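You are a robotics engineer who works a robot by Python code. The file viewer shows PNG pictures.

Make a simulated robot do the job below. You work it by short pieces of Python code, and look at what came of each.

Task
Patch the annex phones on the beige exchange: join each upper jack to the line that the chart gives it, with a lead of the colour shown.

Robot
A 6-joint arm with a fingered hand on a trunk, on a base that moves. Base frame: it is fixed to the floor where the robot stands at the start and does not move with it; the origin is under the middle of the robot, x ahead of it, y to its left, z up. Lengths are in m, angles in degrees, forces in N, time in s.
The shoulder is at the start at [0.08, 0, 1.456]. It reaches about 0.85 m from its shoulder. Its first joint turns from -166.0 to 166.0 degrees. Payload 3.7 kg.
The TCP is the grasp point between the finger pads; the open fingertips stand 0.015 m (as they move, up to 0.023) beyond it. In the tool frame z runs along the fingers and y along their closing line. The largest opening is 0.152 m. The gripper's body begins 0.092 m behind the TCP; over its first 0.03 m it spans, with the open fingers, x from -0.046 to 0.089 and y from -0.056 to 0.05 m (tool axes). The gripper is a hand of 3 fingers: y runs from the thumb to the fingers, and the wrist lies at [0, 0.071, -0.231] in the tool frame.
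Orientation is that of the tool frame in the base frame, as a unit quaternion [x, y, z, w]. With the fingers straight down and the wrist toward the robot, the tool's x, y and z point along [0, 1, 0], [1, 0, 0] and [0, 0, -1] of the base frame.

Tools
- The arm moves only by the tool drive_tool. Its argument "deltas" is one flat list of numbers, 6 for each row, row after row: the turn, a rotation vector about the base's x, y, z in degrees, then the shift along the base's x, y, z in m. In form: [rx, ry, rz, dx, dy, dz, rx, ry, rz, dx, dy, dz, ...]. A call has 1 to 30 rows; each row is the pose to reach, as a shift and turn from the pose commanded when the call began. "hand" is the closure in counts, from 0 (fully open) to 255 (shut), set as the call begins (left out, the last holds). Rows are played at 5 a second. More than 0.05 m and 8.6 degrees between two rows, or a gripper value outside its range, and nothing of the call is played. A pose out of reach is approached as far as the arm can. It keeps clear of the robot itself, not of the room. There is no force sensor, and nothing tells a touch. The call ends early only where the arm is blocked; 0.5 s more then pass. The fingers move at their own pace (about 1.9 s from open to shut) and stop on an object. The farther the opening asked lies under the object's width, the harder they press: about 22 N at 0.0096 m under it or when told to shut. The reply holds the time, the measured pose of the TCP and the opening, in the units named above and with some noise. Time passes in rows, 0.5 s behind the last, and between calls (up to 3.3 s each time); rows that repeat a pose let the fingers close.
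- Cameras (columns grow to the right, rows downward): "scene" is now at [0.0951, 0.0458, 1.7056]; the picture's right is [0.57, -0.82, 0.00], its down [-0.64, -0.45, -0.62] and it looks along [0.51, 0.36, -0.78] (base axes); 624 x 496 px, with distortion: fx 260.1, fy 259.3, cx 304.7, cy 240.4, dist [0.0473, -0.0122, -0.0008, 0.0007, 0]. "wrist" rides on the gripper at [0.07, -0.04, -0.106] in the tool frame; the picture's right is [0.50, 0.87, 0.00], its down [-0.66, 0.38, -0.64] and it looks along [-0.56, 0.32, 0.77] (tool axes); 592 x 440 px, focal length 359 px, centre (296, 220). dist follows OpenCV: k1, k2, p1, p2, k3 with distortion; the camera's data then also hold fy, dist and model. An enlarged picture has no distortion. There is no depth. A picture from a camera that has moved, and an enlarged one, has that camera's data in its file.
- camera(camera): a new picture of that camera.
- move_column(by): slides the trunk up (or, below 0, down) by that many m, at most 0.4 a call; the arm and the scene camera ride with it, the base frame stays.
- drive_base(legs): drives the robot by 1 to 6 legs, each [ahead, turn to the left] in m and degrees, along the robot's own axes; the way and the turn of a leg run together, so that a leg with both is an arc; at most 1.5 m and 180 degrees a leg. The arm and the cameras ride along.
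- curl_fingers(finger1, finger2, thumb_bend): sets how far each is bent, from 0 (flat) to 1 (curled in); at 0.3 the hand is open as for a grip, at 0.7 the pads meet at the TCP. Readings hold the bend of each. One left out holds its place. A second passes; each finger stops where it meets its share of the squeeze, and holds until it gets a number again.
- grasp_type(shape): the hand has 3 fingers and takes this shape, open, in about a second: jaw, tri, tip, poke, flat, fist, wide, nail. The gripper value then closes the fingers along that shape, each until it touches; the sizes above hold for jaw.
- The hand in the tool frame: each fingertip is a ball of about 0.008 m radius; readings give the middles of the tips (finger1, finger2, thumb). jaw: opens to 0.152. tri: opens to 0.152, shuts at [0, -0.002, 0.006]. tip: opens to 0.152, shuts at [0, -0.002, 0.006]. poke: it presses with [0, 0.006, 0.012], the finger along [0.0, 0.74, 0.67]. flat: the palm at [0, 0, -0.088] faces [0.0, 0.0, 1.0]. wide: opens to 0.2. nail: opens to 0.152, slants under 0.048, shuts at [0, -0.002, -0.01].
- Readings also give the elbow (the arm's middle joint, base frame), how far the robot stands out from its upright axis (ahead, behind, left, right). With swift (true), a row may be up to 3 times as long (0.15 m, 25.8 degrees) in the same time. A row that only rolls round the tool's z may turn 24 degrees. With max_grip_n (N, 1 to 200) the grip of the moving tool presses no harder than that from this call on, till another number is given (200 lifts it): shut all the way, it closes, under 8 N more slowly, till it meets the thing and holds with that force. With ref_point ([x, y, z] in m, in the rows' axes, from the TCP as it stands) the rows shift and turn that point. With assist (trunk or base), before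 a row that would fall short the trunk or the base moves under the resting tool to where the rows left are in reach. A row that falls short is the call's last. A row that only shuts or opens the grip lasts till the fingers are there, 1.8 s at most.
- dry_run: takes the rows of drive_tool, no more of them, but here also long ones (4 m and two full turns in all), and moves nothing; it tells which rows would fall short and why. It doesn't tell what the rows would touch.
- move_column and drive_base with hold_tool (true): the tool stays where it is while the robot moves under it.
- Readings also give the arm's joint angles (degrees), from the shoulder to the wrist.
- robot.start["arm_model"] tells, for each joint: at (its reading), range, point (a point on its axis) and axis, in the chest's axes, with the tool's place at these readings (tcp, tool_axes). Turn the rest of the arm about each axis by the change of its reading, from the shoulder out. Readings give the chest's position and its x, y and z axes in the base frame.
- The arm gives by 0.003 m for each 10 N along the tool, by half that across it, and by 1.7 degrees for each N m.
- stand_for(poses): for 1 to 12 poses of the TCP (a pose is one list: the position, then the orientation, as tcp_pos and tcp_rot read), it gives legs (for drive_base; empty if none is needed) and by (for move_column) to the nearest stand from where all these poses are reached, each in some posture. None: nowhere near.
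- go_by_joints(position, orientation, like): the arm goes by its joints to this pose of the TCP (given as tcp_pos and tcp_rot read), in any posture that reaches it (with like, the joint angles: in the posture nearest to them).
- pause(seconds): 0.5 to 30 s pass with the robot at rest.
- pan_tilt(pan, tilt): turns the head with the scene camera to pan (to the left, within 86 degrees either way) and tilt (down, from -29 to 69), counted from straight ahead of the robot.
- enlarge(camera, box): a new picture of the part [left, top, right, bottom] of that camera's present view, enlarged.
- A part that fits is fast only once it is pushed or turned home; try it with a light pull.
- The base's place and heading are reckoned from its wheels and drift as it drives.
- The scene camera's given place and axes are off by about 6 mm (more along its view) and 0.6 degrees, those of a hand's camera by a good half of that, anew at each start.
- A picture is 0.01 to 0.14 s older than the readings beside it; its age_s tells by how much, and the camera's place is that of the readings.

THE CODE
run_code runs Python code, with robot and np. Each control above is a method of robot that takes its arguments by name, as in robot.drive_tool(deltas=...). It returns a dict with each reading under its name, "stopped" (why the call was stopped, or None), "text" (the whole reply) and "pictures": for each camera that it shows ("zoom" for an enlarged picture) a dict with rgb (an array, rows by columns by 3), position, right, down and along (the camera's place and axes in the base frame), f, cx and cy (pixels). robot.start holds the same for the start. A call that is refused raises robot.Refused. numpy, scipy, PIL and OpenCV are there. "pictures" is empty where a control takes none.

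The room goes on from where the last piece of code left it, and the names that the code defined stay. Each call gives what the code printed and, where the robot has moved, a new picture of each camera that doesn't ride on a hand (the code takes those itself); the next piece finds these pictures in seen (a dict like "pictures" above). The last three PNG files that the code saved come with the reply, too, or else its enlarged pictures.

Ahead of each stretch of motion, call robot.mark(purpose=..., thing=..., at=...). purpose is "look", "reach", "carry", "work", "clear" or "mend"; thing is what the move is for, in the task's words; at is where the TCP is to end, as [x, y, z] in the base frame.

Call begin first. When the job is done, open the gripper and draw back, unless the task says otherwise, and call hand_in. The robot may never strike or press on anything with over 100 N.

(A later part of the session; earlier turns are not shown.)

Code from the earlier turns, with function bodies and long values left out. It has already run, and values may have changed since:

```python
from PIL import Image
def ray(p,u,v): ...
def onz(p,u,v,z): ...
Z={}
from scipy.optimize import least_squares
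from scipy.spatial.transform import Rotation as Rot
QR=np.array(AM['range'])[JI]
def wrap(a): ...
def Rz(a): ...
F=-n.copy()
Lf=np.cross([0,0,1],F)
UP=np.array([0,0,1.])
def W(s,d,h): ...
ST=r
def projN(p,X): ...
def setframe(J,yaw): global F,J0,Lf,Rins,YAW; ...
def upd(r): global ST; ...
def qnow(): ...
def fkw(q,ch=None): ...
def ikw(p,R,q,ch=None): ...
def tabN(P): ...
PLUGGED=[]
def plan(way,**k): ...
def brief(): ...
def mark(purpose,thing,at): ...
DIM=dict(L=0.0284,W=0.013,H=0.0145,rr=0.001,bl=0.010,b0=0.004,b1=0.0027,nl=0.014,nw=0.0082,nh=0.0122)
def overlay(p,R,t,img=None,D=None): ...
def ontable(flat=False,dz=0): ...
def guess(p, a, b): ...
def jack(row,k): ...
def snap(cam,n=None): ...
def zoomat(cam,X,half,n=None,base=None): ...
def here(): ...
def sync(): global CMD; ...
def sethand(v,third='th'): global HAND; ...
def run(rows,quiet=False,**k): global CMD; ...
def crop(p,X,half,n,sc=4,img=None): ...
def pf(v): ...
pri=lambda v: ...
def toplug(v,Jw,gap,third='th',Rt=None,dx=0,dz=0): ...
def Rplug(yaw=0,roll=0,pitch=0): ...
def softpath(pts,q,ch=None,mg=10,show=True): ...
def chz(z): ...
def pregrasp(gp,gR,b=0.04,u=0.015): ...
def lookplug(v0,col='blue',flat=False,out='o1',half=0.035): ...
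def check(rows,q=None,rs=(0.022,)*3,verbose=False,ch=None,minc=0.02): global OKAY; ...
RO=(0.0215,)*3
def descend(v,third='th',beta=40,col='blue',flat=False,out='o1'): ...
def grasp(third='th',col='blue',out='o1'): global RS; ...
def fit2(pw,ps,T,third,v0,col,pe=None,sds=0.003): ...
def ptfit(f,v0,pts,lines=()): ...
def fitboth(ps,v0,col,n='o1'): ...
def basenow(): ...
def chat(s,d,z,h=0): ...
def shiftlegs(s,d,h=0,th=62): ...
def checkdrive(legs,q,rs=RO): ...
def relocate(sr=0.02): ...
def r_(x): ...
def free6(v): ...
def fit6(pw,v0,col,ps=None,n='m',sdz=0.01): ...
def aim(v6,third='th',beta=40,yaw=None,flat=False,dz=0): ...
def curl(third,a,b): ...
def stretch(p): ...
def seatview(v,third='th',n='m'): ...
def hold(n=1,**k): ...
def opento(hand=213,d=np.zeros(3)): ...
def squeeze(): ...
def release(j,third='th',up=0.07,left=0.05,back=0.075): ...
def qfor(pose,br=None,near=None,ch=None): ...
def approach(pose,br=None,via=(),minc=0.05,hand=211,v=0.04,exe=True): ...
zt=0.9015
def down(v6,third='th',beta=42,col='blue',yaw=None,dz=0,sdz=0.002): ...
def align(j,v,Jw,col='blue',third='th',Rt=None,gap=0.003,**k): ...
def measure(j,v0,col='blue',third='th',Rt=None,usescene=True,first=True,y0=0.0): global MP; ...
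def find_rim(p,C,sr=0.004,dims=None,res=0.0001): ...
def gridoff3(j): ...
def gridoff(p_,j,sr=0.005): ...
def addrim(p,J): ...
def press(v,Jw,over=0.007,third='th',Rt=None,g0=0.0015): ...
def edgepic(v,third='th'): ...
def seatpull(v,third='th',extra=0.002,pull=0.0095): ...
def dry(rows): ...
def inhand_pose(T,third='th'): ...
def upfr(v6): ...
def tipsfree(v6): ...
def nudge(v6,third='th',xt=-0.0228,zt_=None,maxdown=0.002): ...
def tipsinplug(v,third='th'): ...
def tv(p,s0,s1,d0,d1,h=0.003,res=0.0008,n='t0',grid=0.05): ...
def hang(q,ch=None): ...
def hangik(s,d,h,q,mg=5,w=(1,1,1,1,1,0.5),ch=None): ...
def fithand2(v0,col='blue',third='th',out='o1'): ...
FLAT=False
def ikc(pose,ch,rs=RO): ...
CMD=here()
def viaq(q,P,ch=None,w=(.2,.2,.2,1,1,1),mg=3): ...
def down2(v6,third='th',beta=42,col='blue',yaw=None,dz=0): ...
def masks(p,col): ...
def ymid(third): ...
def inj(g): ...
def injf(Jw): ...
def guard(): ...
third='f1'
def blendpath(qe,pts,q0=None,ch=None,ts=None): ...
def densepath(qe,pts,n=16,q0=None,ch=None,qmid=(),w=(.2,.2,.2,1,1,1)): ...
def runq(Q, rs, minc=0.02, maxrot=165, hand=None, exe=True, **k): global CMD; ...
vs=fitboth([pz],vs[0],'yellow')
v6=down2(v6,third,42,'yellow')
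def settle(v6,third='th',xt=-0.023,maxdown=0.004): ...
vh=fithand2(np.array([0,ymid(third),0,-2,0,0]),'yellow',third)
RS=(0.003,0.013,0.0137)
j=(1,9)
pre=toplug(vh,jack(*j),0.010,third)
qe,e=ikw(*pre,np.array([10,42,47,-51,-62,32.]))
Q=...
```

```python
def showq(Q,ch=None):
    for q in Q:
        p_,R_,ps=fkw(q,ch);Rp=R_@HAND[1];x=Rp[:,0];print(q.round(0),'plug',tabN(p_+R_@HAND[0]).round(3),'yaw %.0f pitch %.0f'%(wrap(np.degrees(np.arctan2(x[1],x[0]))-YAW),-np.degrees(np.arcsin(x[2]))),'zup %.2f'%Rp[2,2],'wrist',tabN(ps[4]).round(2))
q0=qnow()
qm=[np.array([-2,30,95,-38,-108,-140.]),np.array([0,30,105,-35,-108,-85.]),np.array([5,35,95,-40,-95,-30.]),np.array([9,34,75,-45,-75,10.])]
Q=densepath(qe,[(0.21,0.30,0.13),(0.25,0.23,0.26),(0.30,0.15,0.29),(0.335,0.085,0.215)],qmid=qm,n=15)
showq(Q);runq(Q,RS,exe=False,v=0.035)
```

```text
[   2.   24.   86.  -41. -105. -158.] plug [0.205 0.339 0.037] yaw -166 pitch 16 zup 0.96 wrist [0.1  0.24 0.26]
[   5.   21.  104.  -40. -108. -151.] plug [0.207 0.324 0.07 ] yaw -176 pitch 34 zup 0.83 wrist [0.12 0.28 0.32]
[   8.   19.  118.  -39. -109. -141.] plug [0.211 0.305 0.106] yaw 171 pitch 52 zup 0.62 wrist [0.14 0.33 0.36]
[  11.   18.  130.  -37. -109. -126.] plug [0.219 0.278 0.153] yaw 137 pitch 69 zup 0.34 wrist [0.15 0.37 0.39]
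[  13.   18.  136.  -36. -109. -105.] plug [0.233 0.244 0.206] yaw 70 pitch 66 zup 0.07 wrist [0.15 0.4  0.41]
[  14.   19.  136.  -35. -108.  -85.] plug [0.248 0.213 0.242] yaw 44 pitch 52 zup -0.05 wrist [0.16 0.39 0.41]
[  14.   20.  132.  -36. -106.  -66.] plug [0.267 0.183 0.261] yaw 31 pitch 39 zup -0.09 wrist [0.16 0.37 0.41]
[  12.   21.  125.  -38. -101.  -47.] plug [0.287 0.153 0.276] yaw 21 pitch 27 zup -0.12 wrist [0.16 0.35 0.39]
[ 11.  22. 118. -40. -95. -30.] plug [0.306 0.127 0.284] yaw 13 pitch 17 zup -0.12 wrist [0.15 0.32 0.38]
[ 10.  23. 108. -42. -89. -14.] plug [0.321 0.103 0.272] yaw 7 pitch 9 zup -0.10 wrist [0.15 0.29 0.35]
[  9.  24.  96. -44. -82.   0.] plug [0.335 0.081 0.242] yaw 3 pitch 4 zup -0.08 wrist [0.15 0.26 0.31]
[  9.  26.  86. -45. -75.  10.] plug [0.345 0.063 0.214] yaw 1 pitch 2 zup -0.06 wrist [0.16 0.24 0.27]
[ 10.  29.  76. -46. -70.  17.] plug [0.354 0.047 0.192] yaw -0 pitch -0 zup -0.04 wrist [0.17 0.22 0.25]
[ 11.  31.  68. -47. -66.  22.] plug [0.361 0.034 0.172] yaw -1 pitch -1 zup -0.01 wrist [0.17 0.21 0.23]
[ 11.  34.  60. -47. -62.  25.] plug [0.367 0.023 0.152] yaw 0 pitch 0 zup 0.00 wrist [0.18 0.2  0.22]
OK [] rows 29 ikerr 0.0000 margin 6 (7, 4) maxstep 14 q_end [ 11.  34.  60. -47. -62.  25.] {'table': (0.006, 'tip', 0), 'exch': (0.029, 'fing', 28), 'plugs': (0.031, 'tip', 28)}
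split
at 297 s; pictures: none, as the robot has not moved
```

```python
qm=[]
q=qnow()
for (s,d,h),j5,j6,j7 in (((0.20,0.31,0.06),-32,-108,-148),((0.19,0.25,0.08),-18,-110,-110),((0.19,0.20,0.11),-12,-110,-72),((0.225,0.16,0.19),-22,-105,-35),((0.29,0.115,0.27),-38,-90,-5),((0.345,0.065,0.215),-45,-74,14)):
    g=np.r_[q[:3],j5,j6,j7]
    q=least_squares(lambda x:np.r_[(lambda f:(f[0]+f[1]@HAND[0]-W(s,d,h)))(fkw(x))*1000,(x-g)*np.array([.01,.01,.01,3,3,3])],g).x;qm.append(q)
Q=qm+[qe];showq(Q);runq(Q,RS,exe=False,v=0.035)
```

```text
[   8.   45.   47.  -32. -108. -148.] plug [0.2  0.31 0.06] yaw 177 pitch 4 zup 0.99 wrist [0.16 0.15 0.26]
[  18.   59.   27.  -18. -110. -110.] plug [0.19 0.25 0.08] yaw 134 pitch 11 zup 0.97 wrist [0.26 0.13 0.3 ]
[  19.   73.    5.  -12. -110.  -72.] plug [0.19 0.2  0.11] yaw 102 pitch 20 zup 0.94 wrist [0.28 0.12 0.34]
[  12.   93.  -19.  -22. -105.  -35.] plug [0.225 0.16  0.19 ] yaw 80 pitch 50 zup 0.65 wrist [0.2  0.1  0.45]
[  7. 105. -38. -38. -90.  -5.] plug [0.29  0.115 0.27 ] yaw 25 pitch 62 zup 0.23 wrist [0.15 0.13 0.49]
[  9.  95. -33. -45. -74.  14.] plug [0.345 0.065 0.215] yaw 4 pitch 47 zup 0.10 wrist [0.18 0.13 0.41]
[ 11.  34.  60. -47. -62.  25.] plug [0.367 0.023 0.152] yaw 0 pitch 0 zup 0.00 wrist [0.18 0.2  0.22]
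BAD ['exch', 'plugs'] rows 36 ikerr 0.0000 margin -25 (19, 4) maxstep 15 q_end [ 11.  34.  60. -47. -62.  25.] {'table': (0.005, 'tip', 0), 'exch': (0.013, 'fing', 32), 'plugs': (-0.007, 'tip', 31)}
split
at 297 s; pictures: none, as the robot has not moved
```

```python
qm=[]
q=qnow()
for (s,d,h),j5,j6,j7 in (((0.198,0.34,0.055),-33,-106,-148),((0.185,0.335,0.08),-20,-108,-110),((0.18,0.305,0.11),-14,-106,-70),((0.21,0.245,0.18),-22,-98,-32),((0.28,0.145,0.27),-36,-86,-2),((0.345,0.065,0.215),-45,-73,15)):
    g=np.r_[q[:3],j5,j6,j7];lo=QR[:,0]+2;lo[2]=25
    q=least_squares(lambda x:np.r_[(lambda f:(f[0]+f[1]@HAND[0]-W(s,d,h)))(fkw(x))*1000,(x-g)*np.array([.01,.01,.01,3,3,3])],g,bounds=(lo,QR[:,1]-2)).x;qm.append(q)
Q=qm+[qe];showq(Q);runq(Q,RS,exe=False,v=0.035)
```

```text
[   8.   49.   32.  -33. -106. -148.] plug [0.198 0.34  0.055] yaw 179 pitch -6 zup 0.99 wrist [0.16 0.14 0.23]
[  20.   54.   25.  -20. -113. -116.] plug [0.19  0.317 0.058] yaw 136 pitch 0 zup 1.00 wrist [0.27 0.16 0.25]
[  23.   57.   25.  -11. -113.  -87.] plug [0.194 0.248 0.049] yaw 109 pitch 12 zup 0.97 wrist [0.3  0.16 0.27]
[  15.   66.   25.  -23. -113.  -52.] plug [0.241 0.136 0.098] yaw 83 pitch 44 zup 0.71 wrist [0.24 0.1  0.36]
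[   4.   72.   25.  -43. -113.    0.] plug [0.312 0.056 0.231] yaw -9 pitch 50 zup 0.08 wrist [0.13 0.07 0.42]
[  6.  63.  25. -49. -91.  19.] plug [0.364 0.02  0.194] yaw -14 pitch 29 zup -0.03 wrist [0.15 0.1  0.33]
[ 11.  34.  60. -47. -62.  25.] plug [0.367 0.023 0.152] yaw 0 pitch 0 zup 0.00 wrist [0.18 0.2  0.22]
BAD ['exch'] rows 34 ikerr 0.0000 margin 2 (16, 4) maxstep 11 q_end [ 11.  34.  60. -47. -62.  25.] {'table': (0.004, 'tip', 0), 'exch': (0.008, 'fing', 30), 'plugs': (0.029, 'tip', 30)}
split
at 297 s; pictures: none, as the robot has not moved
```

```python
def softw(P,Rd,q,wp=(100,40,200),wr=1.0,mg=4,ch=None,j4=25,wq=0.003):
    q0=np.array(q,float);lo,hi=QR[:,0]+mg,QR[:,1]-mg;lo[2]=j4
    def res(x):
        p_,R_,_=fkw(x,ch);return np.r_[(tabN(p_+R_@HAND[0])-np.array(P))*np.array(wp)/10,Rot.from_matrix(R_@HAND[1]@Rd.T).as_rotvec()*wr,(x-q0)*wq]
    return least_squares(res,np.clip(q0,lo+.1,hi-.1),bounds=(lo,hi)).x
qm=[];q=qnow()
for P,o in (((0.198,0.33,0.05),(-172,0,5)),((0.19,0.31,0.08),(-210,5,15)),((0.185,0.28,0.10),(-250,15,25)),((0.20,0.24,0.14),(-290,35,28)),((0.24,0.18,0.22),(-325,62,22)),((0.30,0.115,0.26),(-347,82,10)),((0.35,0.06,0.205),(-358,89,2))):
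    q=softw(P,Rplug(*o),q);qm.append(q)
Q=qm+[qe];showq(Q);runq(Q,RS,exe=False,v=0.035)
```

```text
[   2.   35.   64.  -41. -109. -156.] plug [0.198 0.331 0.05 ] yaw -172 pitch 5 zup 1.00 wrist [0.11 0.18 0.25]
[  13.   54.   36.  -28. -111. -125.] plug [0.193 0.275 0.079] yaw 153 pitch 10 zup 0.98 wrist [0.21 0.13 0.3 ]
[  19.   63.   25.  -14. -111.  -95.] plug [0.19  0.208 0.098] yaw 119 pitch 16 zup 0.95 wrist [0.28 0.12 0.33]
[  21.   68.   25.   -4. -111.  -68.] plug [0.208 0.124 0.138] yaw 89 pitch 21 zup 0.89 wrist [0.3  0.12 0.38]
[  19.   20.  122.  -11. -111.  -36.] plug [0.243 0.15  0.218] yaw 35 pitch 16 zup 0.29 wrist [0.2  0.35 0.38]
[  13.   25.  115.  -28. -103.  -20.] plug [0.3   0.118 0.26 ] yaw 14 pitch 10 zup 0.15 wrist [0.17 0.31 0.38]
[ 12.  26.  89. -37. -78.   4.] plug [0.35  0.067 0.205] yaw 3 pitch 3 zup 0.04 wrist [0.18 0.25 0.29]
[ 11.  34.  60. -47. -62.  25.] plug [0.367 0.023 0.152] yaw 0 pitch 0 zup 0.00 wrist [0.18 0.2  0.22]
OK [] rows 32 ikerr 0.0000 margin 4 (17, 4) maxstep 15 q_end [ 11.  34.  60. -47. -62.  25.] {'table': (0.008, 'tip', 0), 'exch': (0.029, 'fing', 31), 'plugs': (0.031, 'tip', 31)}
split
at 297 s; pictures: none, as the robot has not moved
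```

```python
Q=[np.array(x,float) for x in ([2,32,70,-38,-108,-156],[8,33,80,-24,-111,-132],[14,32,90,-11,-111,-102],[18,29,102,-8,-111,-70],[17,26,114,-14,-110,-40],[13,25,114,-28,-102,-18],[12,26,89,-38,-78,5])]+[qe]
showq(Q);runq(Q,RS,exe=False,v=0.038)
```

```text
[   2.   32.   70.  -38. -108. -156.] plug [0.189 0.333 0.04 ] yaw -170 pitch 8 zup 0.99 wrist [0.1  0.2  0.25]
[   8.   33.   80.  -24. -111. -132.] plug [0.152 0.271 0.048] yaw 161 pitch 29 zup 0.85 wrist [0.15 0.21 0.3 ]
[  14.   32.   90.  -11. -111. -102.] plug [0.141 0.193 0.085] yaw 119 pitch 37 zup 0.63 wrist [0.2  0.23 0.34]
[  18.   29.  102.   -8. -111.  -70.] plug [0.185 0.139 0.142] yaw 74 pitch 32 zup 0.44 wrist [0.22 0.28 0.36]
[  17.   26.  114.  -14. -110.  -40.] plug [0.244 0.119 0.214] yaw 38 pitch 20 zup 0.29 wrist [0.2  0.31 0.39]
[  13.   25.  114.  -28. -102.  -18.] plug [0.304 0.114 0.26 ] yaw 13 pitch 9 zup 0.15 wrist [0.17 0.31 0.38]
[ 12.  26.  89. -38. -78.   5.] plug [0.352 0.068 0.207] yaw 3 pitch 3 zup 0.03 wrist [0.18 0.25 0.29]
[ 11.  34.  60. -47. -62.  25.] plug [0.367 0.023 0.152] yaw 0 pitch 0 zup 0.00 wrist [0.18 0.2  0.22]
OK [] rows 30 ikerr 0.0000 margin 4 (8, 4) maxstep 12 q_end [ 11.  34.  60. -47. -62.  25.] {'table': (0.007, 'tip', 0), 'exch': (0.029, 'fing', 29), 'plugs': (0.031, 'tip', 29)}
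split
at 297 s; pictures: none, as the robot has not moved
```

```python
mark('carry','yellow lead to DESK',pre[0])
runq(Q,RS,v=0.038)
vh,Jw,T=measure(j,vh,'yellow',third,first=False);tipsinplug(vh,third)
z=zoomat('scene',W(0.25,0.15,0.05),0.2,'z0');pw=snap('wrist','w0')
```

```text
OK [] rows 30 ikerr 0.0000 margin 4 (8, 4) maxstep 12 q_end [ 11.  34.  60. -47. -62.  25.] {'table': (0.007, 'tip', 0), 'exch': (0.029, 'fing', 29), 'plugs': (0.031, 'tip', 29)}
t 303.9 stop None tcp(s,d,h) [355.8  43.8 154.6] err(s,d,h) [-0.8 -1.   1.6] rot err [ 0.11 -0.21  0.25] q [ 11.4  33.7  60.3 -46.8 -61.7  24.4] chest z 1.4019 w 0.0173 r [ 1.6 12.4 13.7] bend [0.74, 0.69, 0.65]
sync [ 0.2 -0.5 -0.2] [ 0.09 -0.09  0.15]
grid [((1, 8), 0.43, [1.6, 0.6]), ((1, 9), 0.37, [2.4, 0.9])] offset(right,nearer,up) [ 0.8  1.4 -0.1]
inhand [ 1.8 -2.2 -4.7] [-7.5  8.2 -9.2] rms 0.61 nE [3, 22]
tip-jack (right,gap,up) [ 1.3  6.4 -1.8] rot(F,up,left) [-9.2  8.8  8.4]
tips in plug frame [[-20.6, -0.6, 18.9], [-24.6, -8.9, 9.2], [-21.3, 13.5, 11.6]]
at 304 s; pictures: scene, m.png, z0.png, w0.png
```

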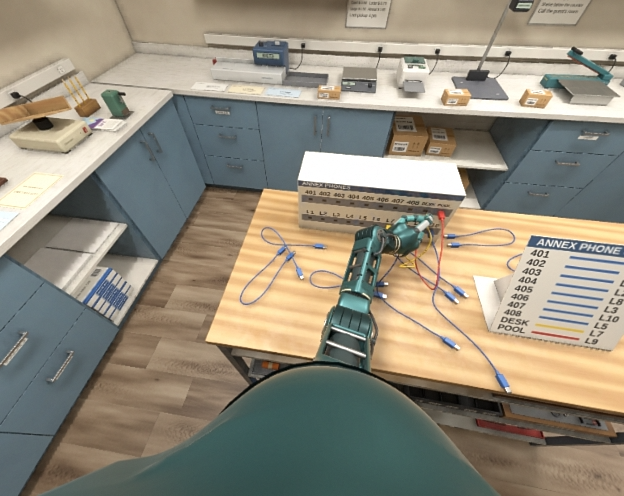

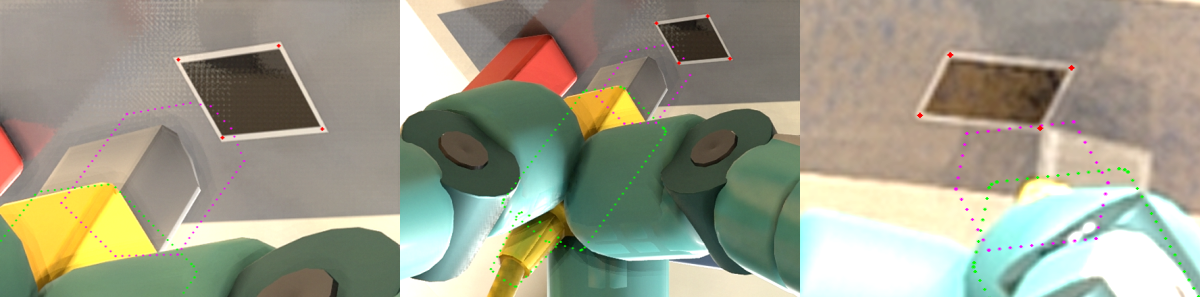

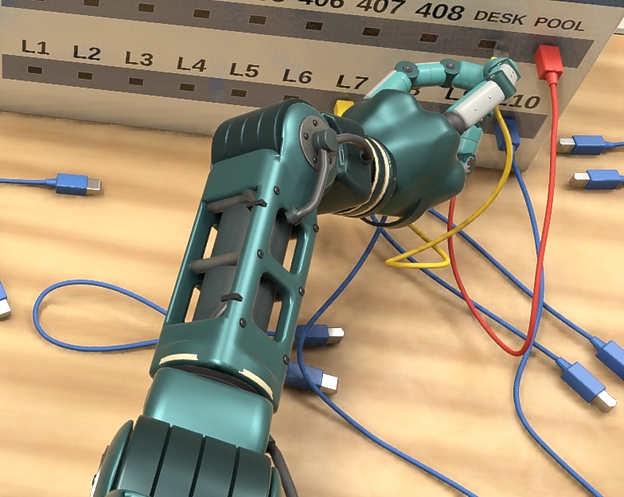

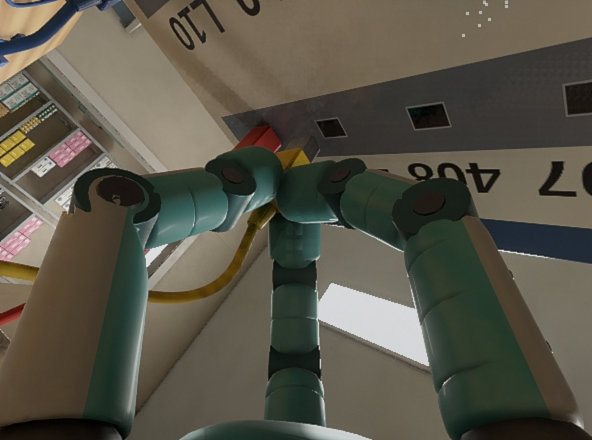

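```python
vh=fithand2(np.array([0.001,ymid(third),0,5,0,0]),'yellow',third)
vh,Jw,T=measure(j,vh,'yellow',third,first=False);tipsinplug(vh,third)
```

```text
in hand [ 3.5 -0.9 -1.1] [11.  -0.3 -0.4] rms 0.24
tips in plug frame [[-26.1, 0.3, 15.9], [-25.8, -10.0, 7.2], [-25.5, 12.8, 6.3]]
grid [((1, 8), 0.44, [1.6, 0.6]), ((1, 9), 0.37, [2.4, 0.9])] offset(right,nearer,up) [ 0.8  1.4 -0.1]
inhand [ 3.7 -1.  -1.3] [11.  -0.3 -0.4] rms 0.34 nE [34, 14]
tip-jack (right,gap,up) [10.5  6.6  1.2] rot(F,up,left) [ -0.1 -10.4   0.7]
tips in plug frame [[-26.3, 0.4, 16.1], [-26.0, -9.8, 7.4], [-25.7, 12.9, 6.4]]
at 304 s; pictures: o1.png, m.png
```

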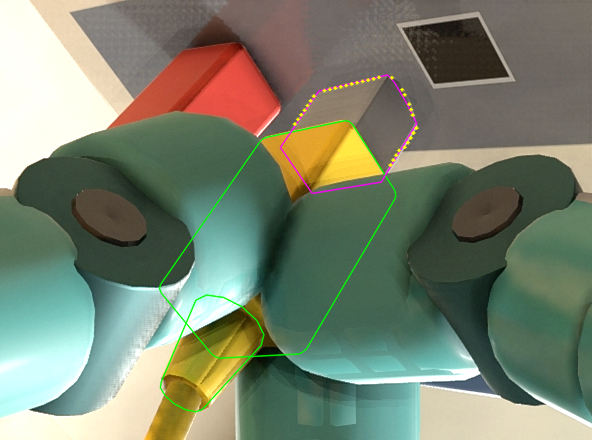

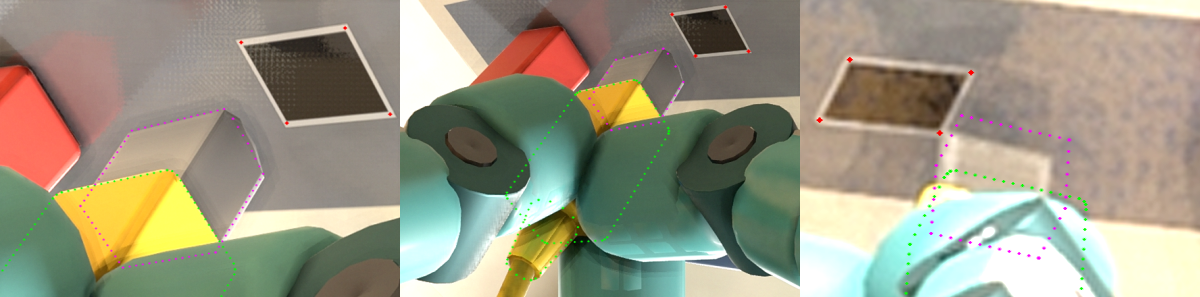

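```python
print(ymid(third))
vh,Jw,T=measure(j,np.array([0.0022,0.001,0.0014,11,-0.3,-0.4]),'yellow',third,first=False,y0=0.001,wy=0.0005);tipsinplug(vh,third)
```

```text
0.0005359927238132015
grid [((1, 8), 0.44, [1.6, 0.6]), ((1, 9), 0.37, [2.4, 0.9])] offset(right,nearer,up) [ 0.8  1.4 -0.1]
inhand [1.9 0.  0.4] [10.9 -0.2 -0.3] rms 0.28 nE [27, 25]
tip-jack (right,gap,up) [8.5 8.  0.1] rot(F,up,left) [  0.1 -10.4   0.8]
tips in plug frame [[-24.5, -0.6, 14.5], [-24.3, -10.9, 5.8], [-23.9, 11.9, 4.8]]
at 304 s; pictures: m.png
```

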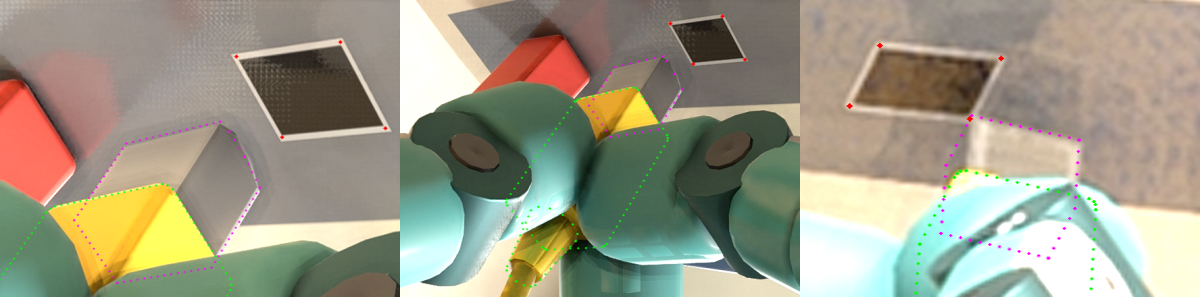

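```python
rows=plan([toplug(vh,Jw,0.003,third)],v=0.005,w=4,ramp=1.5);check(rows,rs=RS);assert OKAY and dry(rows)
mark('work','plug into jack DESK',toplug(vh,Jw,-0.0133,third)[0]);run(rows,quiet=True);sync()
vh,Jw,T=measure(j,vh,'yellow',third,first=False,y0=0.0003,wy=0.0004);tipsinplug(vh,third)
```

```text
OK [] rows 5 ikerr 0.0000 margin 54 (0, 4) maxstep 4 q_end [ 16.  29.  67. -38. -53.  10.] {'table': (0.064, 'cam', 3), 'exch': (0.027, 'tip', 2), 'plugs': (0.031, 'tip', 0)}
sync [-1.4 -2.  -0.6] [-0.15  0.17 -0.04]
grid [((1, 7), 0.23, [-0.6, 0.7]), ((1, 8), 0.45, [-0.2, 1.1]), ((1, 9), 0.24, [0.3, 1.3])] offset(right,nearer,up) [-0.7  1.1  0.6]
inhand [ 2.4 -0.3 -0.1] [10.8 -0.1 -0.9] rms 0.25 nE [16, 12]
tip-jack (right,gap,up) [ 0.5  0.9 -1.1] rot(F,up,left) [-0.7  0.1  0.2]
tips in plug frame [[-24.9, 0.6, 15.9], [-24.8, -10.6, 6.1], [-24.4, 12.2, 5.3]]
at 305 s; pictures: scene, m.png
```

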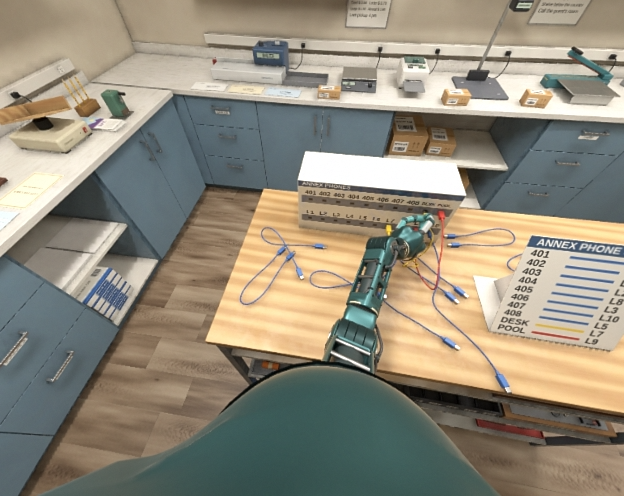

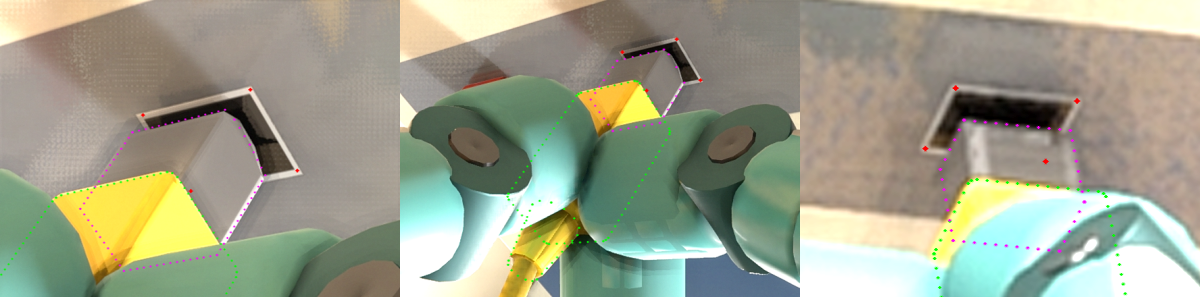

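```python
def press(v,Jw,over=0.007,third='th',Rt=None,g0=0.0015):
    a=toplug(v,Jw,g0,third,Rt);rows=[((CMD[0]+a[0])/2,a[1]),a] if np.linalg.norm(a[0]-CMD[0])>0.003 else [a]
    b=toplug(v,Jw,-0.0133-over,third,Rt)
    for t in (0.08,0.25,0.45,0.65,0.82,0.94,1.0): rows.append((a[0]+(b[0]-a[0])*t,b[1]))
    check(rows,rs=RS,minc=-0.006);assert OKAY and dry(rows);run(rows);seatview(v,third)
press(np.array([0.0021,0,0.0002,10.8,-0.1,-0.7]),Jw,0.007,third,g0=0.001)
```

```text
OK [] rows 8 ikerr 0.0000 margin 57 (7, 2) maxstep 2 q_end [ 15.  34.  59. -40. -51.  14.] {'table': (0.065, 'cam', 0), 'exch': (0.003, 'tip', 7), 'plugs': (0.035, 'tip', 0)}
t 307.5 stop None tcp(s,d,h) [354.3  25.3 153.2] err(s,d,h) [1.  6.5 0.3] rot err [ 0.08 -0.2  -0.36] q [ 15.   33.7  59.5 -39.5 -51.3  13.9] chest z 1.4008 w 0.0182 r [ 2.4 12.8 13.4] bend [0.74, 0.69, 0.65]
body front (if unslipped) depth -1.3 lag [2.3 4.6 0. ] tips [[0.0023, 0.0007, -0.0012], [-0.0109, 0.0068, 0.0036], [-0.0001, -0.0134, 0.0041]]
at 308 s; pictures: scene, m.png
```

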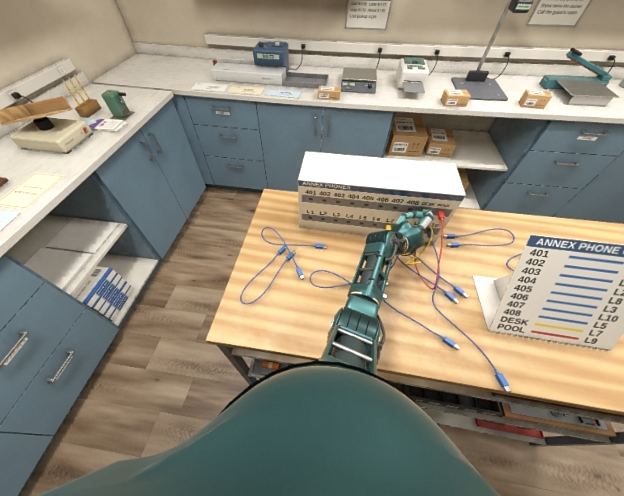

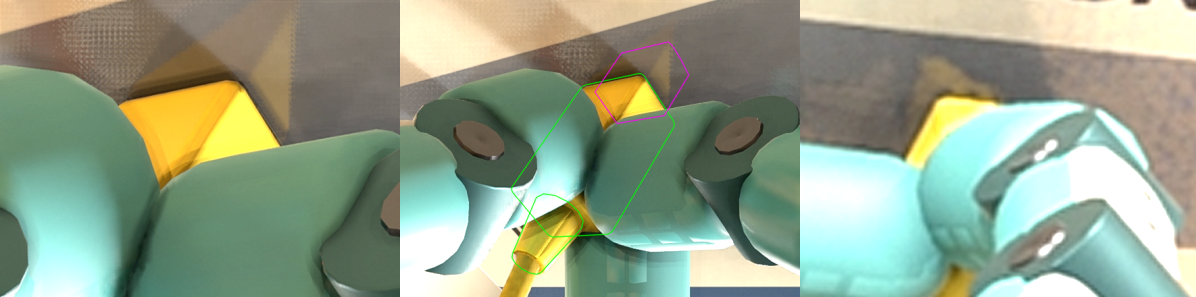

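```python
seatpull(vh,third,extra=0,pull=0.0078)
```

```text
lags [2.3 4.6 0. ] [2.3 4.6 0. ] [ 1.4 -0.3  0.3] [[0.0018, 0.0012, -0.0008], [-0.0109, 0.007, 0.0037], [-0.0001, -0.0134, 0.0041]]
at 309 s; pictures: scene, m.png
```

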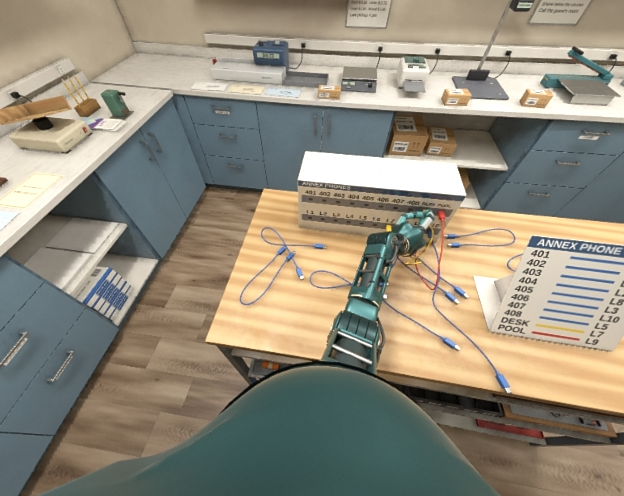

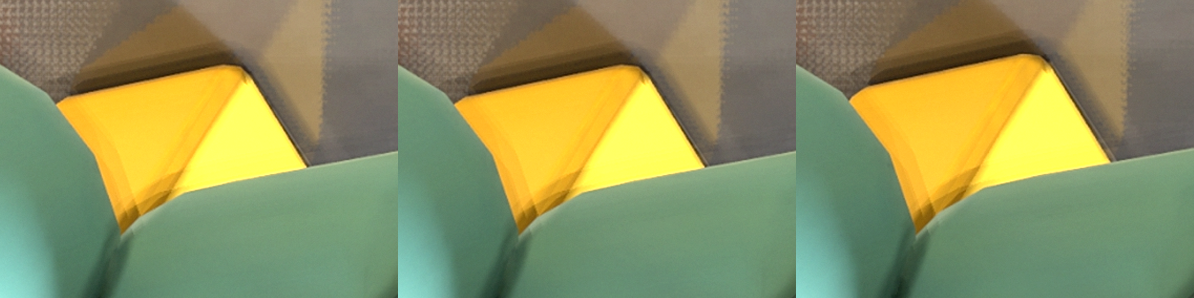

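```python
brief()
run([(CMD[0]-F*0.002,CMD[1])]);c,lc=edgepic(vh,third);print(lc);Image.fromarray(c).save('m.png')
```

```text
t 308.6 stop None tcp(s,d,h) [355.   26.7 152.9] err(s,d,h) [ 1.6  0.1 -0. ] rot err [ 0.23 -0.19  0.23] q [ 15.3  32.6  61.9 -38.4 -51.7  12.4] chest z 1.4014 w 0.0176 r [ 2.2 13.  13.4] bend [0.74, 0.69, 0.65]
t 309.3 stop None tcp(s,d,h) [355.   26.9 152.9] err(s,d,h) [ 1.6 -1.7 -0. ] rot err [ 0.09 -0.16  0.21] q [ 15.3  32.4  62.3 -38.3 -51.8  12.2] chest z 1.4014 w 0.0176 r [ 2.2 13.2 13.4] bend [0.74, 0.69, 0.65]
[ 1.4 -2.1  0.4]
at 309 s; pictures: scene, m.png
```

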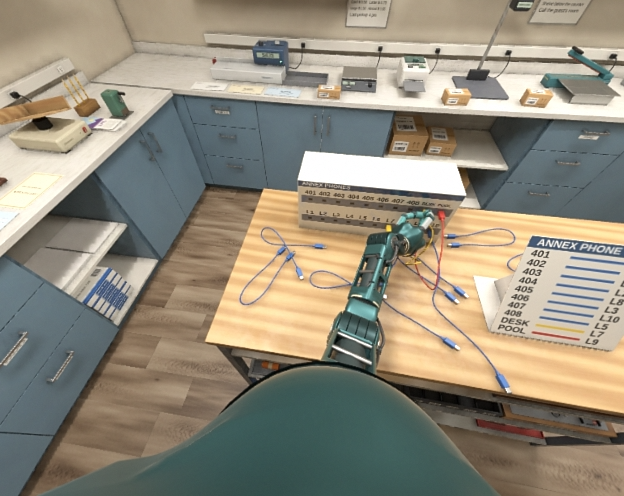

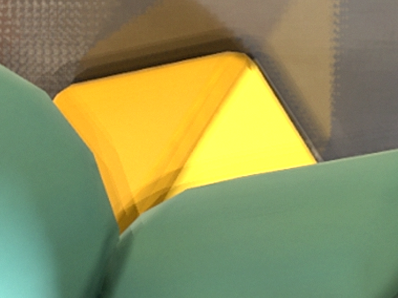

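```python
run([(CMD[0]+F*0.003,CMD[1])],quiet=True)
mark('clear','plug in jack DESK',CMD[0]-F*0.075+Lf*0.08+UP*0.07)
upd(robot.curl_fingers(finger1=0.69,finger2=0.64,thumb_bend=0.63));brief();PLUGGED.append(j)
tipsinplug(vh,third)
```

```text
t 311.3 stop None tcp(s,d,h) [354.8  28.  153.6] err(s,d,h) [1.4 2.4 0.7] rot err [ 0.19 -0.21  0.1 ] q [ 15.2  32.5  61.9 -38.6 -51.8  12.6] chest z 1.4022 w 0.013 r [10.2 19.6 21.4] bend [0.69, 0.64, 0.63]
tips in plug frame [[-15.0, 0.5, 19.3], [-24.7, -16.8, 1.8], [-25.0, 18.9, 1.2]]
at 311 s; pictures: scene
```

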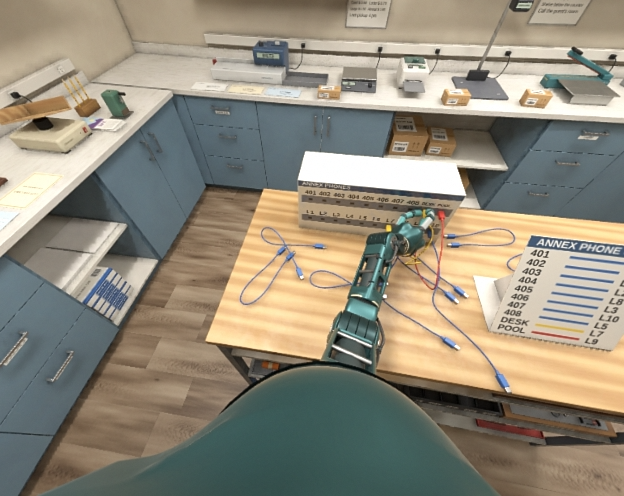

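```python
guard();sync()
vD=np.r_[W(0.255,0.20,0.00625),YAW-80,0,-90]
g=aim(vD,'th',42);pg=pregrasp(*g,0.05,0.03);print(ikc(g,None),ikc(pg,None),ikc(g,chz(1.33)))
qp=qfor(pg,-1);zz=CMD[1][:,2].copy()
q1,_=ikw(CMD[0]-zz*0.03,CMD[1],qnow());q2,_=ikw(CMD[0]-zz*0.06+UP*0.03+Lf*0.02,CMD[1],q1)
q3=viaq(q2+(qp-q2)*0.3,W(0.24,0.10,0.2));q4=viaq(q2+(qp-q2)*0.6,W(0.18,0.14,0.17))
Q=[q1,q2,q3,q4];print(np.round(Q),qp.round(0));runq(Q,(0.01,0.02,0.021),exe=False)
```

```text
sync [1.2 2.5 0.3] [ 0.22 -0.17  0.02]
[[-7, 27, 50, -89, -87, -77]] [[-12, 24, 69, -88, -92, -94]] [[-7, 24, 71, -88, -87, -96]]
[[ 14.  26.  73. -37. -56.  10.]
 [ 11.  21.  88. -36. -66.   7.]
 [  3.  17.  99. -52. -74. -23.]
 [ -8.  15. 102. -68. -82. -54.]] [-12.  24.  69. -88. -92. -94.]
OK [] rows 14 ikerr 0.0000 margin 33 (13, 4) maxstep 11 q_end [ -8.  15. 102. -68. -82. -54.] {'table': (0.064, 'cam', 0), 'exch': (0.017, 'tip', 0), 'plugs': (0.0, 'tip', 0)}
single
at 311 s; pictures: none, as the robot has not moved
```

```python
runq(Q,(0.01,0.02,0.021),minc=0.01)
z=zoomat('scene',W(0.25,0.2,0.02),0.15,'z0');pw=snap('wrist','w0')
```

```text
OK [] rows 14 ikerr 0.0000 margin 33 (13, 4) maxstep 11 q_end [ -8.  15. 102. -68. -82. -54.] {'table': (0.064, 'cam', 0), 'exch': (0.017, 'tip', 0), 'plugs': (0.0, 'tip', 0)}
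t 314.5 stop None tcp(s,d,h) [181.1 138.8 169.6] err(s,d,h) [ 1.  -0.9 -0.2] rot err [-0.2  -0.12  0.13] q [ -8.2  14.6 102.2 -68.  -82.  -53.6] chest z 1.4022 w 0.0129 r [10.2 19.6 21.4] bend [0.69, 0.64, 0.63]
sync [-1.  -0.5  0.7] [-0.15 -0.12  0.17]
at 314 s; pictures: scene, z0.png, w0.png
```

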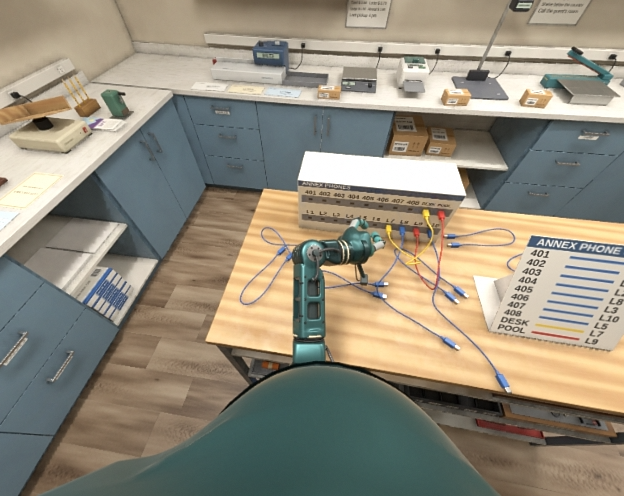

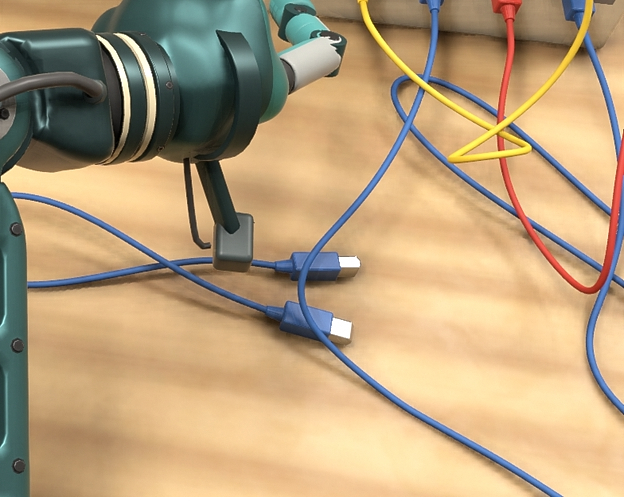

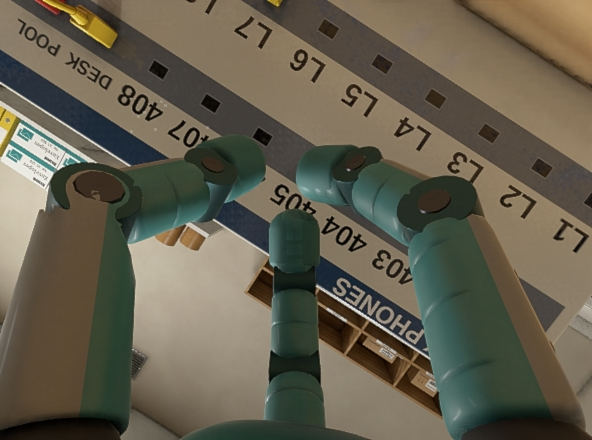

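```python
z=zoomat('scene',W(0.25,0.22,0.0),0.04,'z1')
zp=Z['z0']
a=fitboth([z],guess(zp,(277,266),(360,265)),'blue','o1');b=fitboth([z],guess(zp,(267,310),(352,333)),'blue','o2')
```

```text
edge [252.8 204.1] yaw -80.8 rms 0.378
flat [253.6 202.4] yaw -78.0 rms 0.415
edge [247.3 241.8] yaw -99.5 rms 0.353
flat [247.9 241.3] yaw -100.4 rms 0.346
at 314 s; pictures: z1.png, o1.png, o2.png
```

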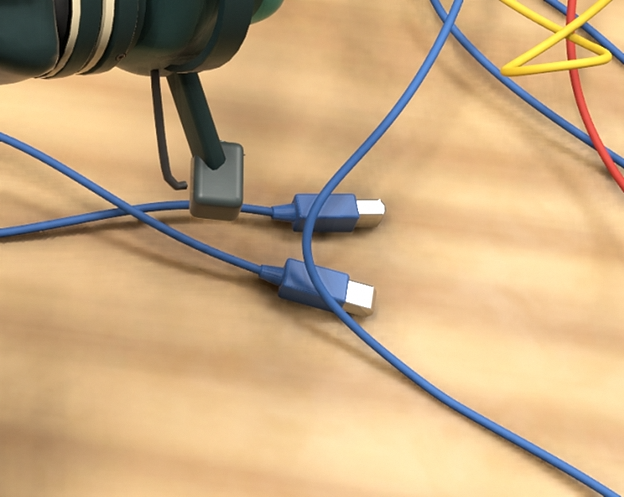

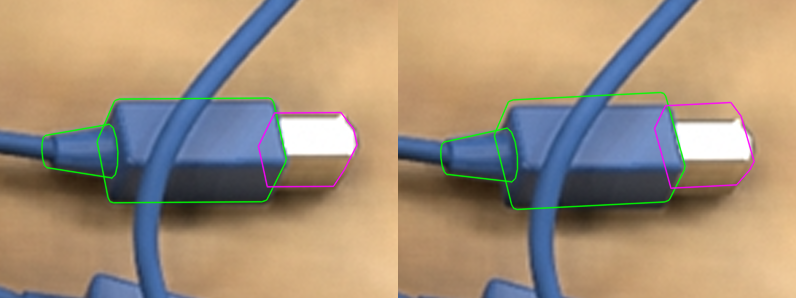

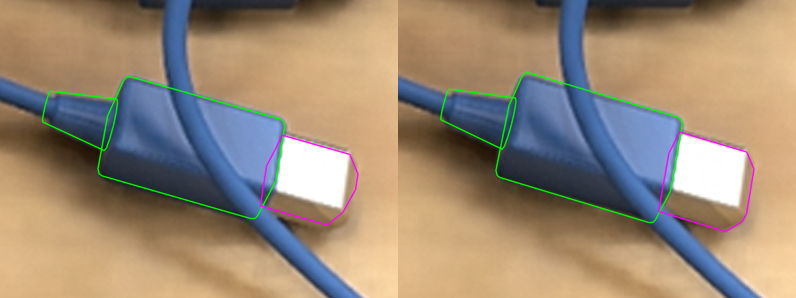

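```python
third='th';FLAT=False
v6=np.r_[a[0][:2],zt+0.0075,a[0][2],0,0];gp,gR=aim(v6,third,42);fw=Rz(v6[3])[:,0]
pg=(gp-fw*0.055+UP*0.02,gR);qp=qfor(pg,-1);print(qp.round(0))
q0=qnow();Q=[viaq(q0+(qp-q0)*0.55,W(0.175,0.185,0.115)),viaq(q0+(qp-q0)*0.9,W(0.188,0.21,0.06)),qp]
mark('reach','blue lead for L6',gp);runq(Q,RO,minc=0.015,hand=213,v=0.03)
pw=snap('wrist','w0');z=zoomat('scene',W(0.24,0.22,0.02),0.06,'z1')
```

```text
[-15.  26.  57. -87. -95. -83.]
OK [] rows 11 ikerr 0.0000 margin 20 (10, 4) maxstep 8 q_end [-15.  26.  57. -87. -95. -83.] {'table': (0.02, 'tip', 10)}
t 317.2 stop None tcp(s,d,h) [191.3 212.5  39. ] err(s,d,h) [-0.7 -1.5 -1.6] rot err [-0.31  0.06  0.16] q [-14.8  26.6  55.6 -87.7 -95.2 -82.1] chest z 1.4022 w 0.0253 r [20.6 20.8 21.4] bend [0.63, 0.63, 0.63]
sync [-0.8 -2.2 -1.3] [-0.38  0.03  0.24]
at 317 s; pictures: scene, w0.png, z1.png
```

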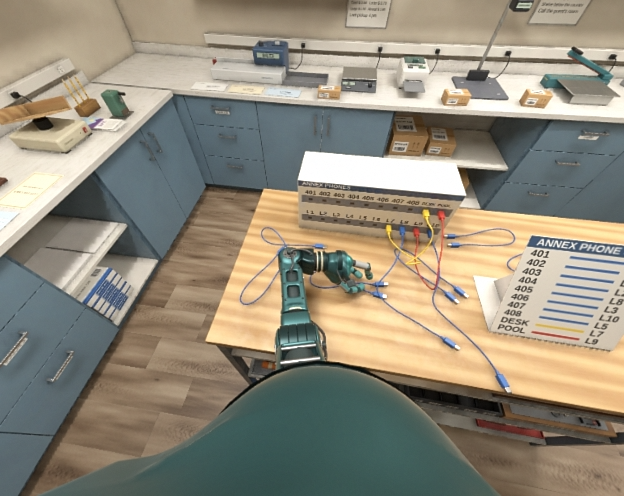

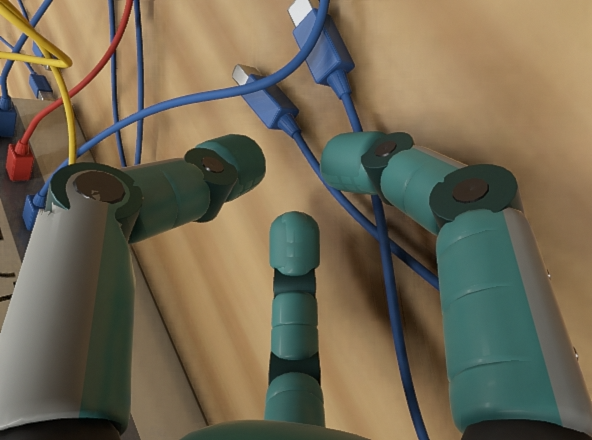

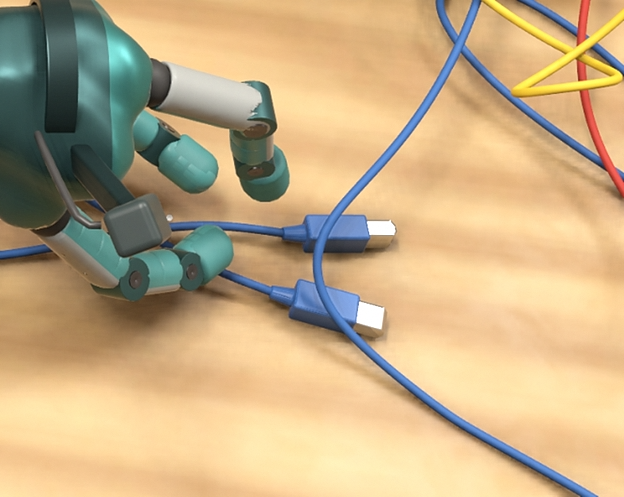

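```python
def stereo(pa,A,pb,B):
    from scipy.interpolate import interp1d
    B=np.array(B,float);t=np.r_[0,np.cumsum(np.linalg.norm(np.diff(B,axis=0),axis=1))];Bd=interp1d(t,B,axis=0,kind='quadratic')(np.linspace(0,t[-1],600));out=[]
    for uv in A:
        o,d=ray(pa,*uv);X=o+np.linspace(0.05,0.9,3000)[:,None]*d/np.linalg.norm(d);X=X[X[:,2]>zt-0.01];U=projN(pb,X)
        D=np.linalg.norm(U[:,None]-Bd[None],axis=2).min(1);i=D.argmin();out.append(X[i]);print(uv,(tabN(X[i])*1000).round(0),round(D[i],1))
    return np.array(out)
_=stereo(Z['w0'],[(150,110),(200,97),(250,88),(290,68),(315,35),(323,5)],Z['z1'],[(478,0),(465,32),(420,115),(375,170),(340,210),(322,245),(319,275),(335,315),(380,360),(450,410)])
pz=zoomat('wrist',v6[:3],0.035,'w1');vs=fitboth([pz],a[0],'blue')
```

```text
(150, 110) [281. 164.  42.] 0.2
(200, 97) [258. 196.  40.] 0.2
(250, 88) [245. 216.  31.] 0.2
(290, 68) [243. 231.  21.] 0.2
(315, 35) [250. 244.  11.] 0.0
(323, 5) [258. 253.   8.] 0.1
edge [251.1 205. ] yaw -81.5 rms 0.423
flat [253.  204.4] yaw -82.6 rms 0.471
at 317 s; pictures: w1.png, o1.png
```

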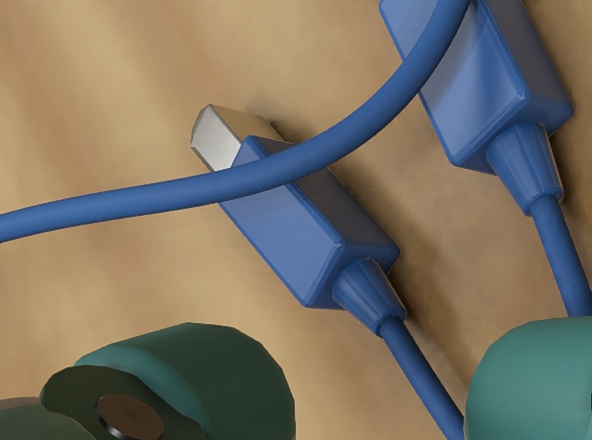

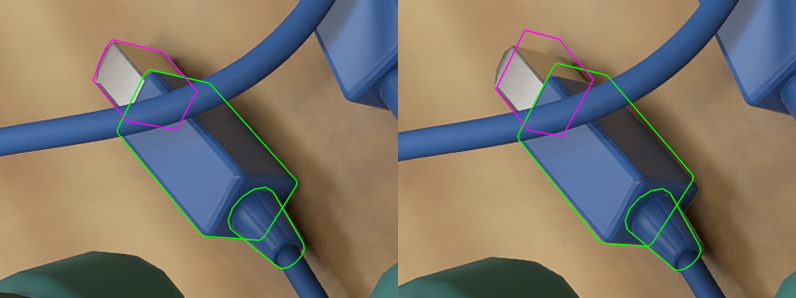

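```python
v6=np.r_[vs[0][:2],zt+0.0075,vs[0][2],0,0];gp,gR=aim(v6,third,42);fw=Rz(v6[3])[:,0]
curl('th',0.637,0.69)
rows=plan([(gp-fw*0.034+UP*0.009,gR),(gp-fw*0.02+UP*0.0022,gR),(gp-fw*0.001+UP*0.0012,gR)],v=0.012,ramp=2);check(rows,rs=(0.02,0.02,0.01),minc=-0.002);assert OKAY and dry(rows);run(rows)
pw=zoomat('wrist',v6[:3],0.032);v6=fit6(pw,v6,'blue',sdz=0.002);tipsfree(v6);z=zoomat('scene',W(0.24,0.22,0.02),0.04,'z1')
```

```text
t 318.0 stop None tcp(s,d,h) [191.4 212.6  38.9] err(s,d,h) [ 0.2  0.9 -0.5] rot err [ 0.2  -0.17  0.02] q [-14.8  26.5  55.8 -87.6 -95.2 -82.1] chest z 1.4022 w 0.0134 r [21.8 21.8 10.9] bend [0.63, 0.63, 0.69]
[[0.0195, 0.0097, 0.0063], [-0.0195, 0.0097, 0.0061], [0.0004, -0.0109, 0.0058]]
OK [] rows 7 ikerr 0.0000 margin 20 (0, 4) maxstep 2 q_end [ -8.  28.  50. -88. -89. -77.] {'table': (0.001, 'tip', 5)}
t 319.9 stop None tcp(s,d,h) [245.6 209.   23.7] err(s,d,h) [2.  2.8 1.9] rot err [ 0.08  0.17 -0.11] q [ -7.7  26.7  52.3 -87.9 -89.  -79.1] chest z 1.4021 w 0.0131 r [21.8 21.8  9.6] bend [0.63, 0.63, 0.69]
centre [261.5 197.1   3.5] yaw -72.8 pitch -10.9 roll 13.8 rms 0.440
lowest body, nose mm -7.3 -0.4
tips [[-36.6, -20.4, 18.6], [-30.9, 16.8, 8.4], [-18.3, -0.8, 25.1]] h [np.float64(12.1), np.float64(12.1), np.float64(26.3)]
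at 320 s; pictures: scene, m.png, z1.png
```

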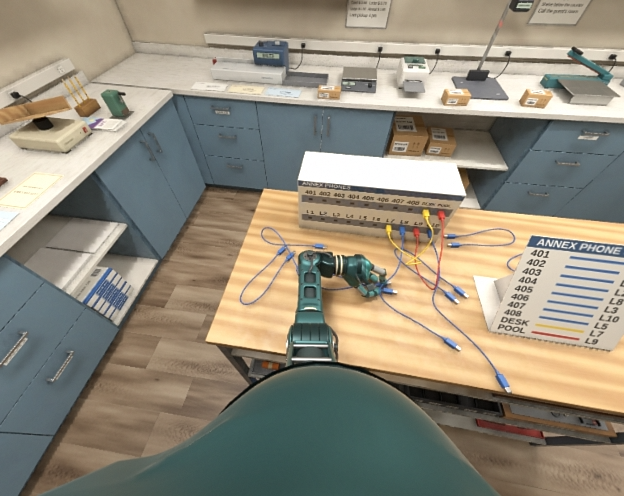

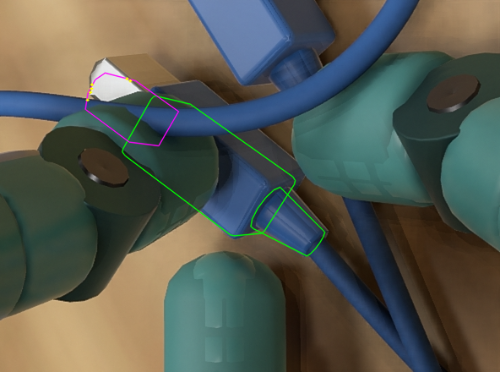

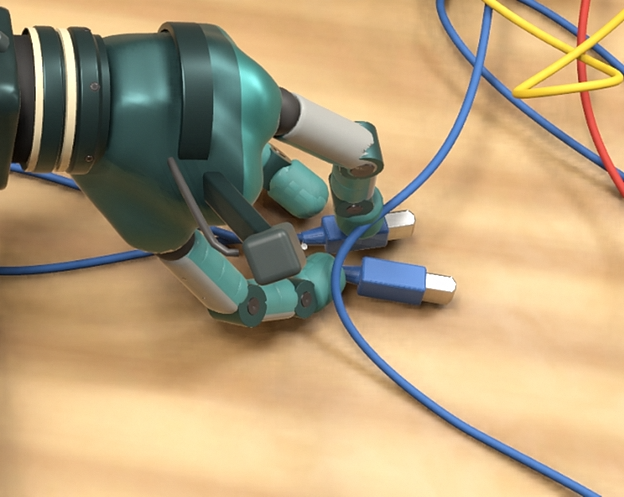

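```python
z=Z['z1'];print(tabN(onz(z,302,240,zt+0.0075)),tabN(onz(z,414,224,zt+0.0075)),tabN(onz(z,345,274,zt+0.0075)),tabN(onz(z,455,290,zt+0.0075)))
v0=guess(z,(302,240),(414,224))
pw=zoomat('wrist',np.r_[v0[:2],zt+0.007],0.036,'w1');zs=zoomat('scene',np.r_[v0[:2],zt+0.007],0.03)
f_=ontable(False)
nosept=[DIM['nl'],0,0.0035];bootpt=[-DIM['L']-DIM['bl'],0,0]
c=crop(zs,np.r_[v0[:2],zt+0.007],130,'o2',2.5)
T=here();print([(tabN(T[0]+T[1]@x)*1000).round(1) for x in np.array(ST['fingertips'])])
Image.fromarray(overlay(pw,*f_(v0))).save('o1.png');Image.fromarray(overlay(c,*f_(v0))).save('o2.png');print(tabN(np.r_[v0[:2],zt]),wrap(v0[2]-YAW))
```

```text
[0.2383 0.2101 0.0075] [0.2893 0.1939 0.0075] [0.2572 0.2245 0.0075] [0.3057 0.2251 0.0075]
[array([244.7, 227.7,  12.1]), array([238.9, 189.1,  12.1]), array([254.7, 206.3,  26.3])]
[0.262  0.2023 0.    ] -72.33624009731716
at 320 s; pictures: w1.png, o1.png, o2.png
```

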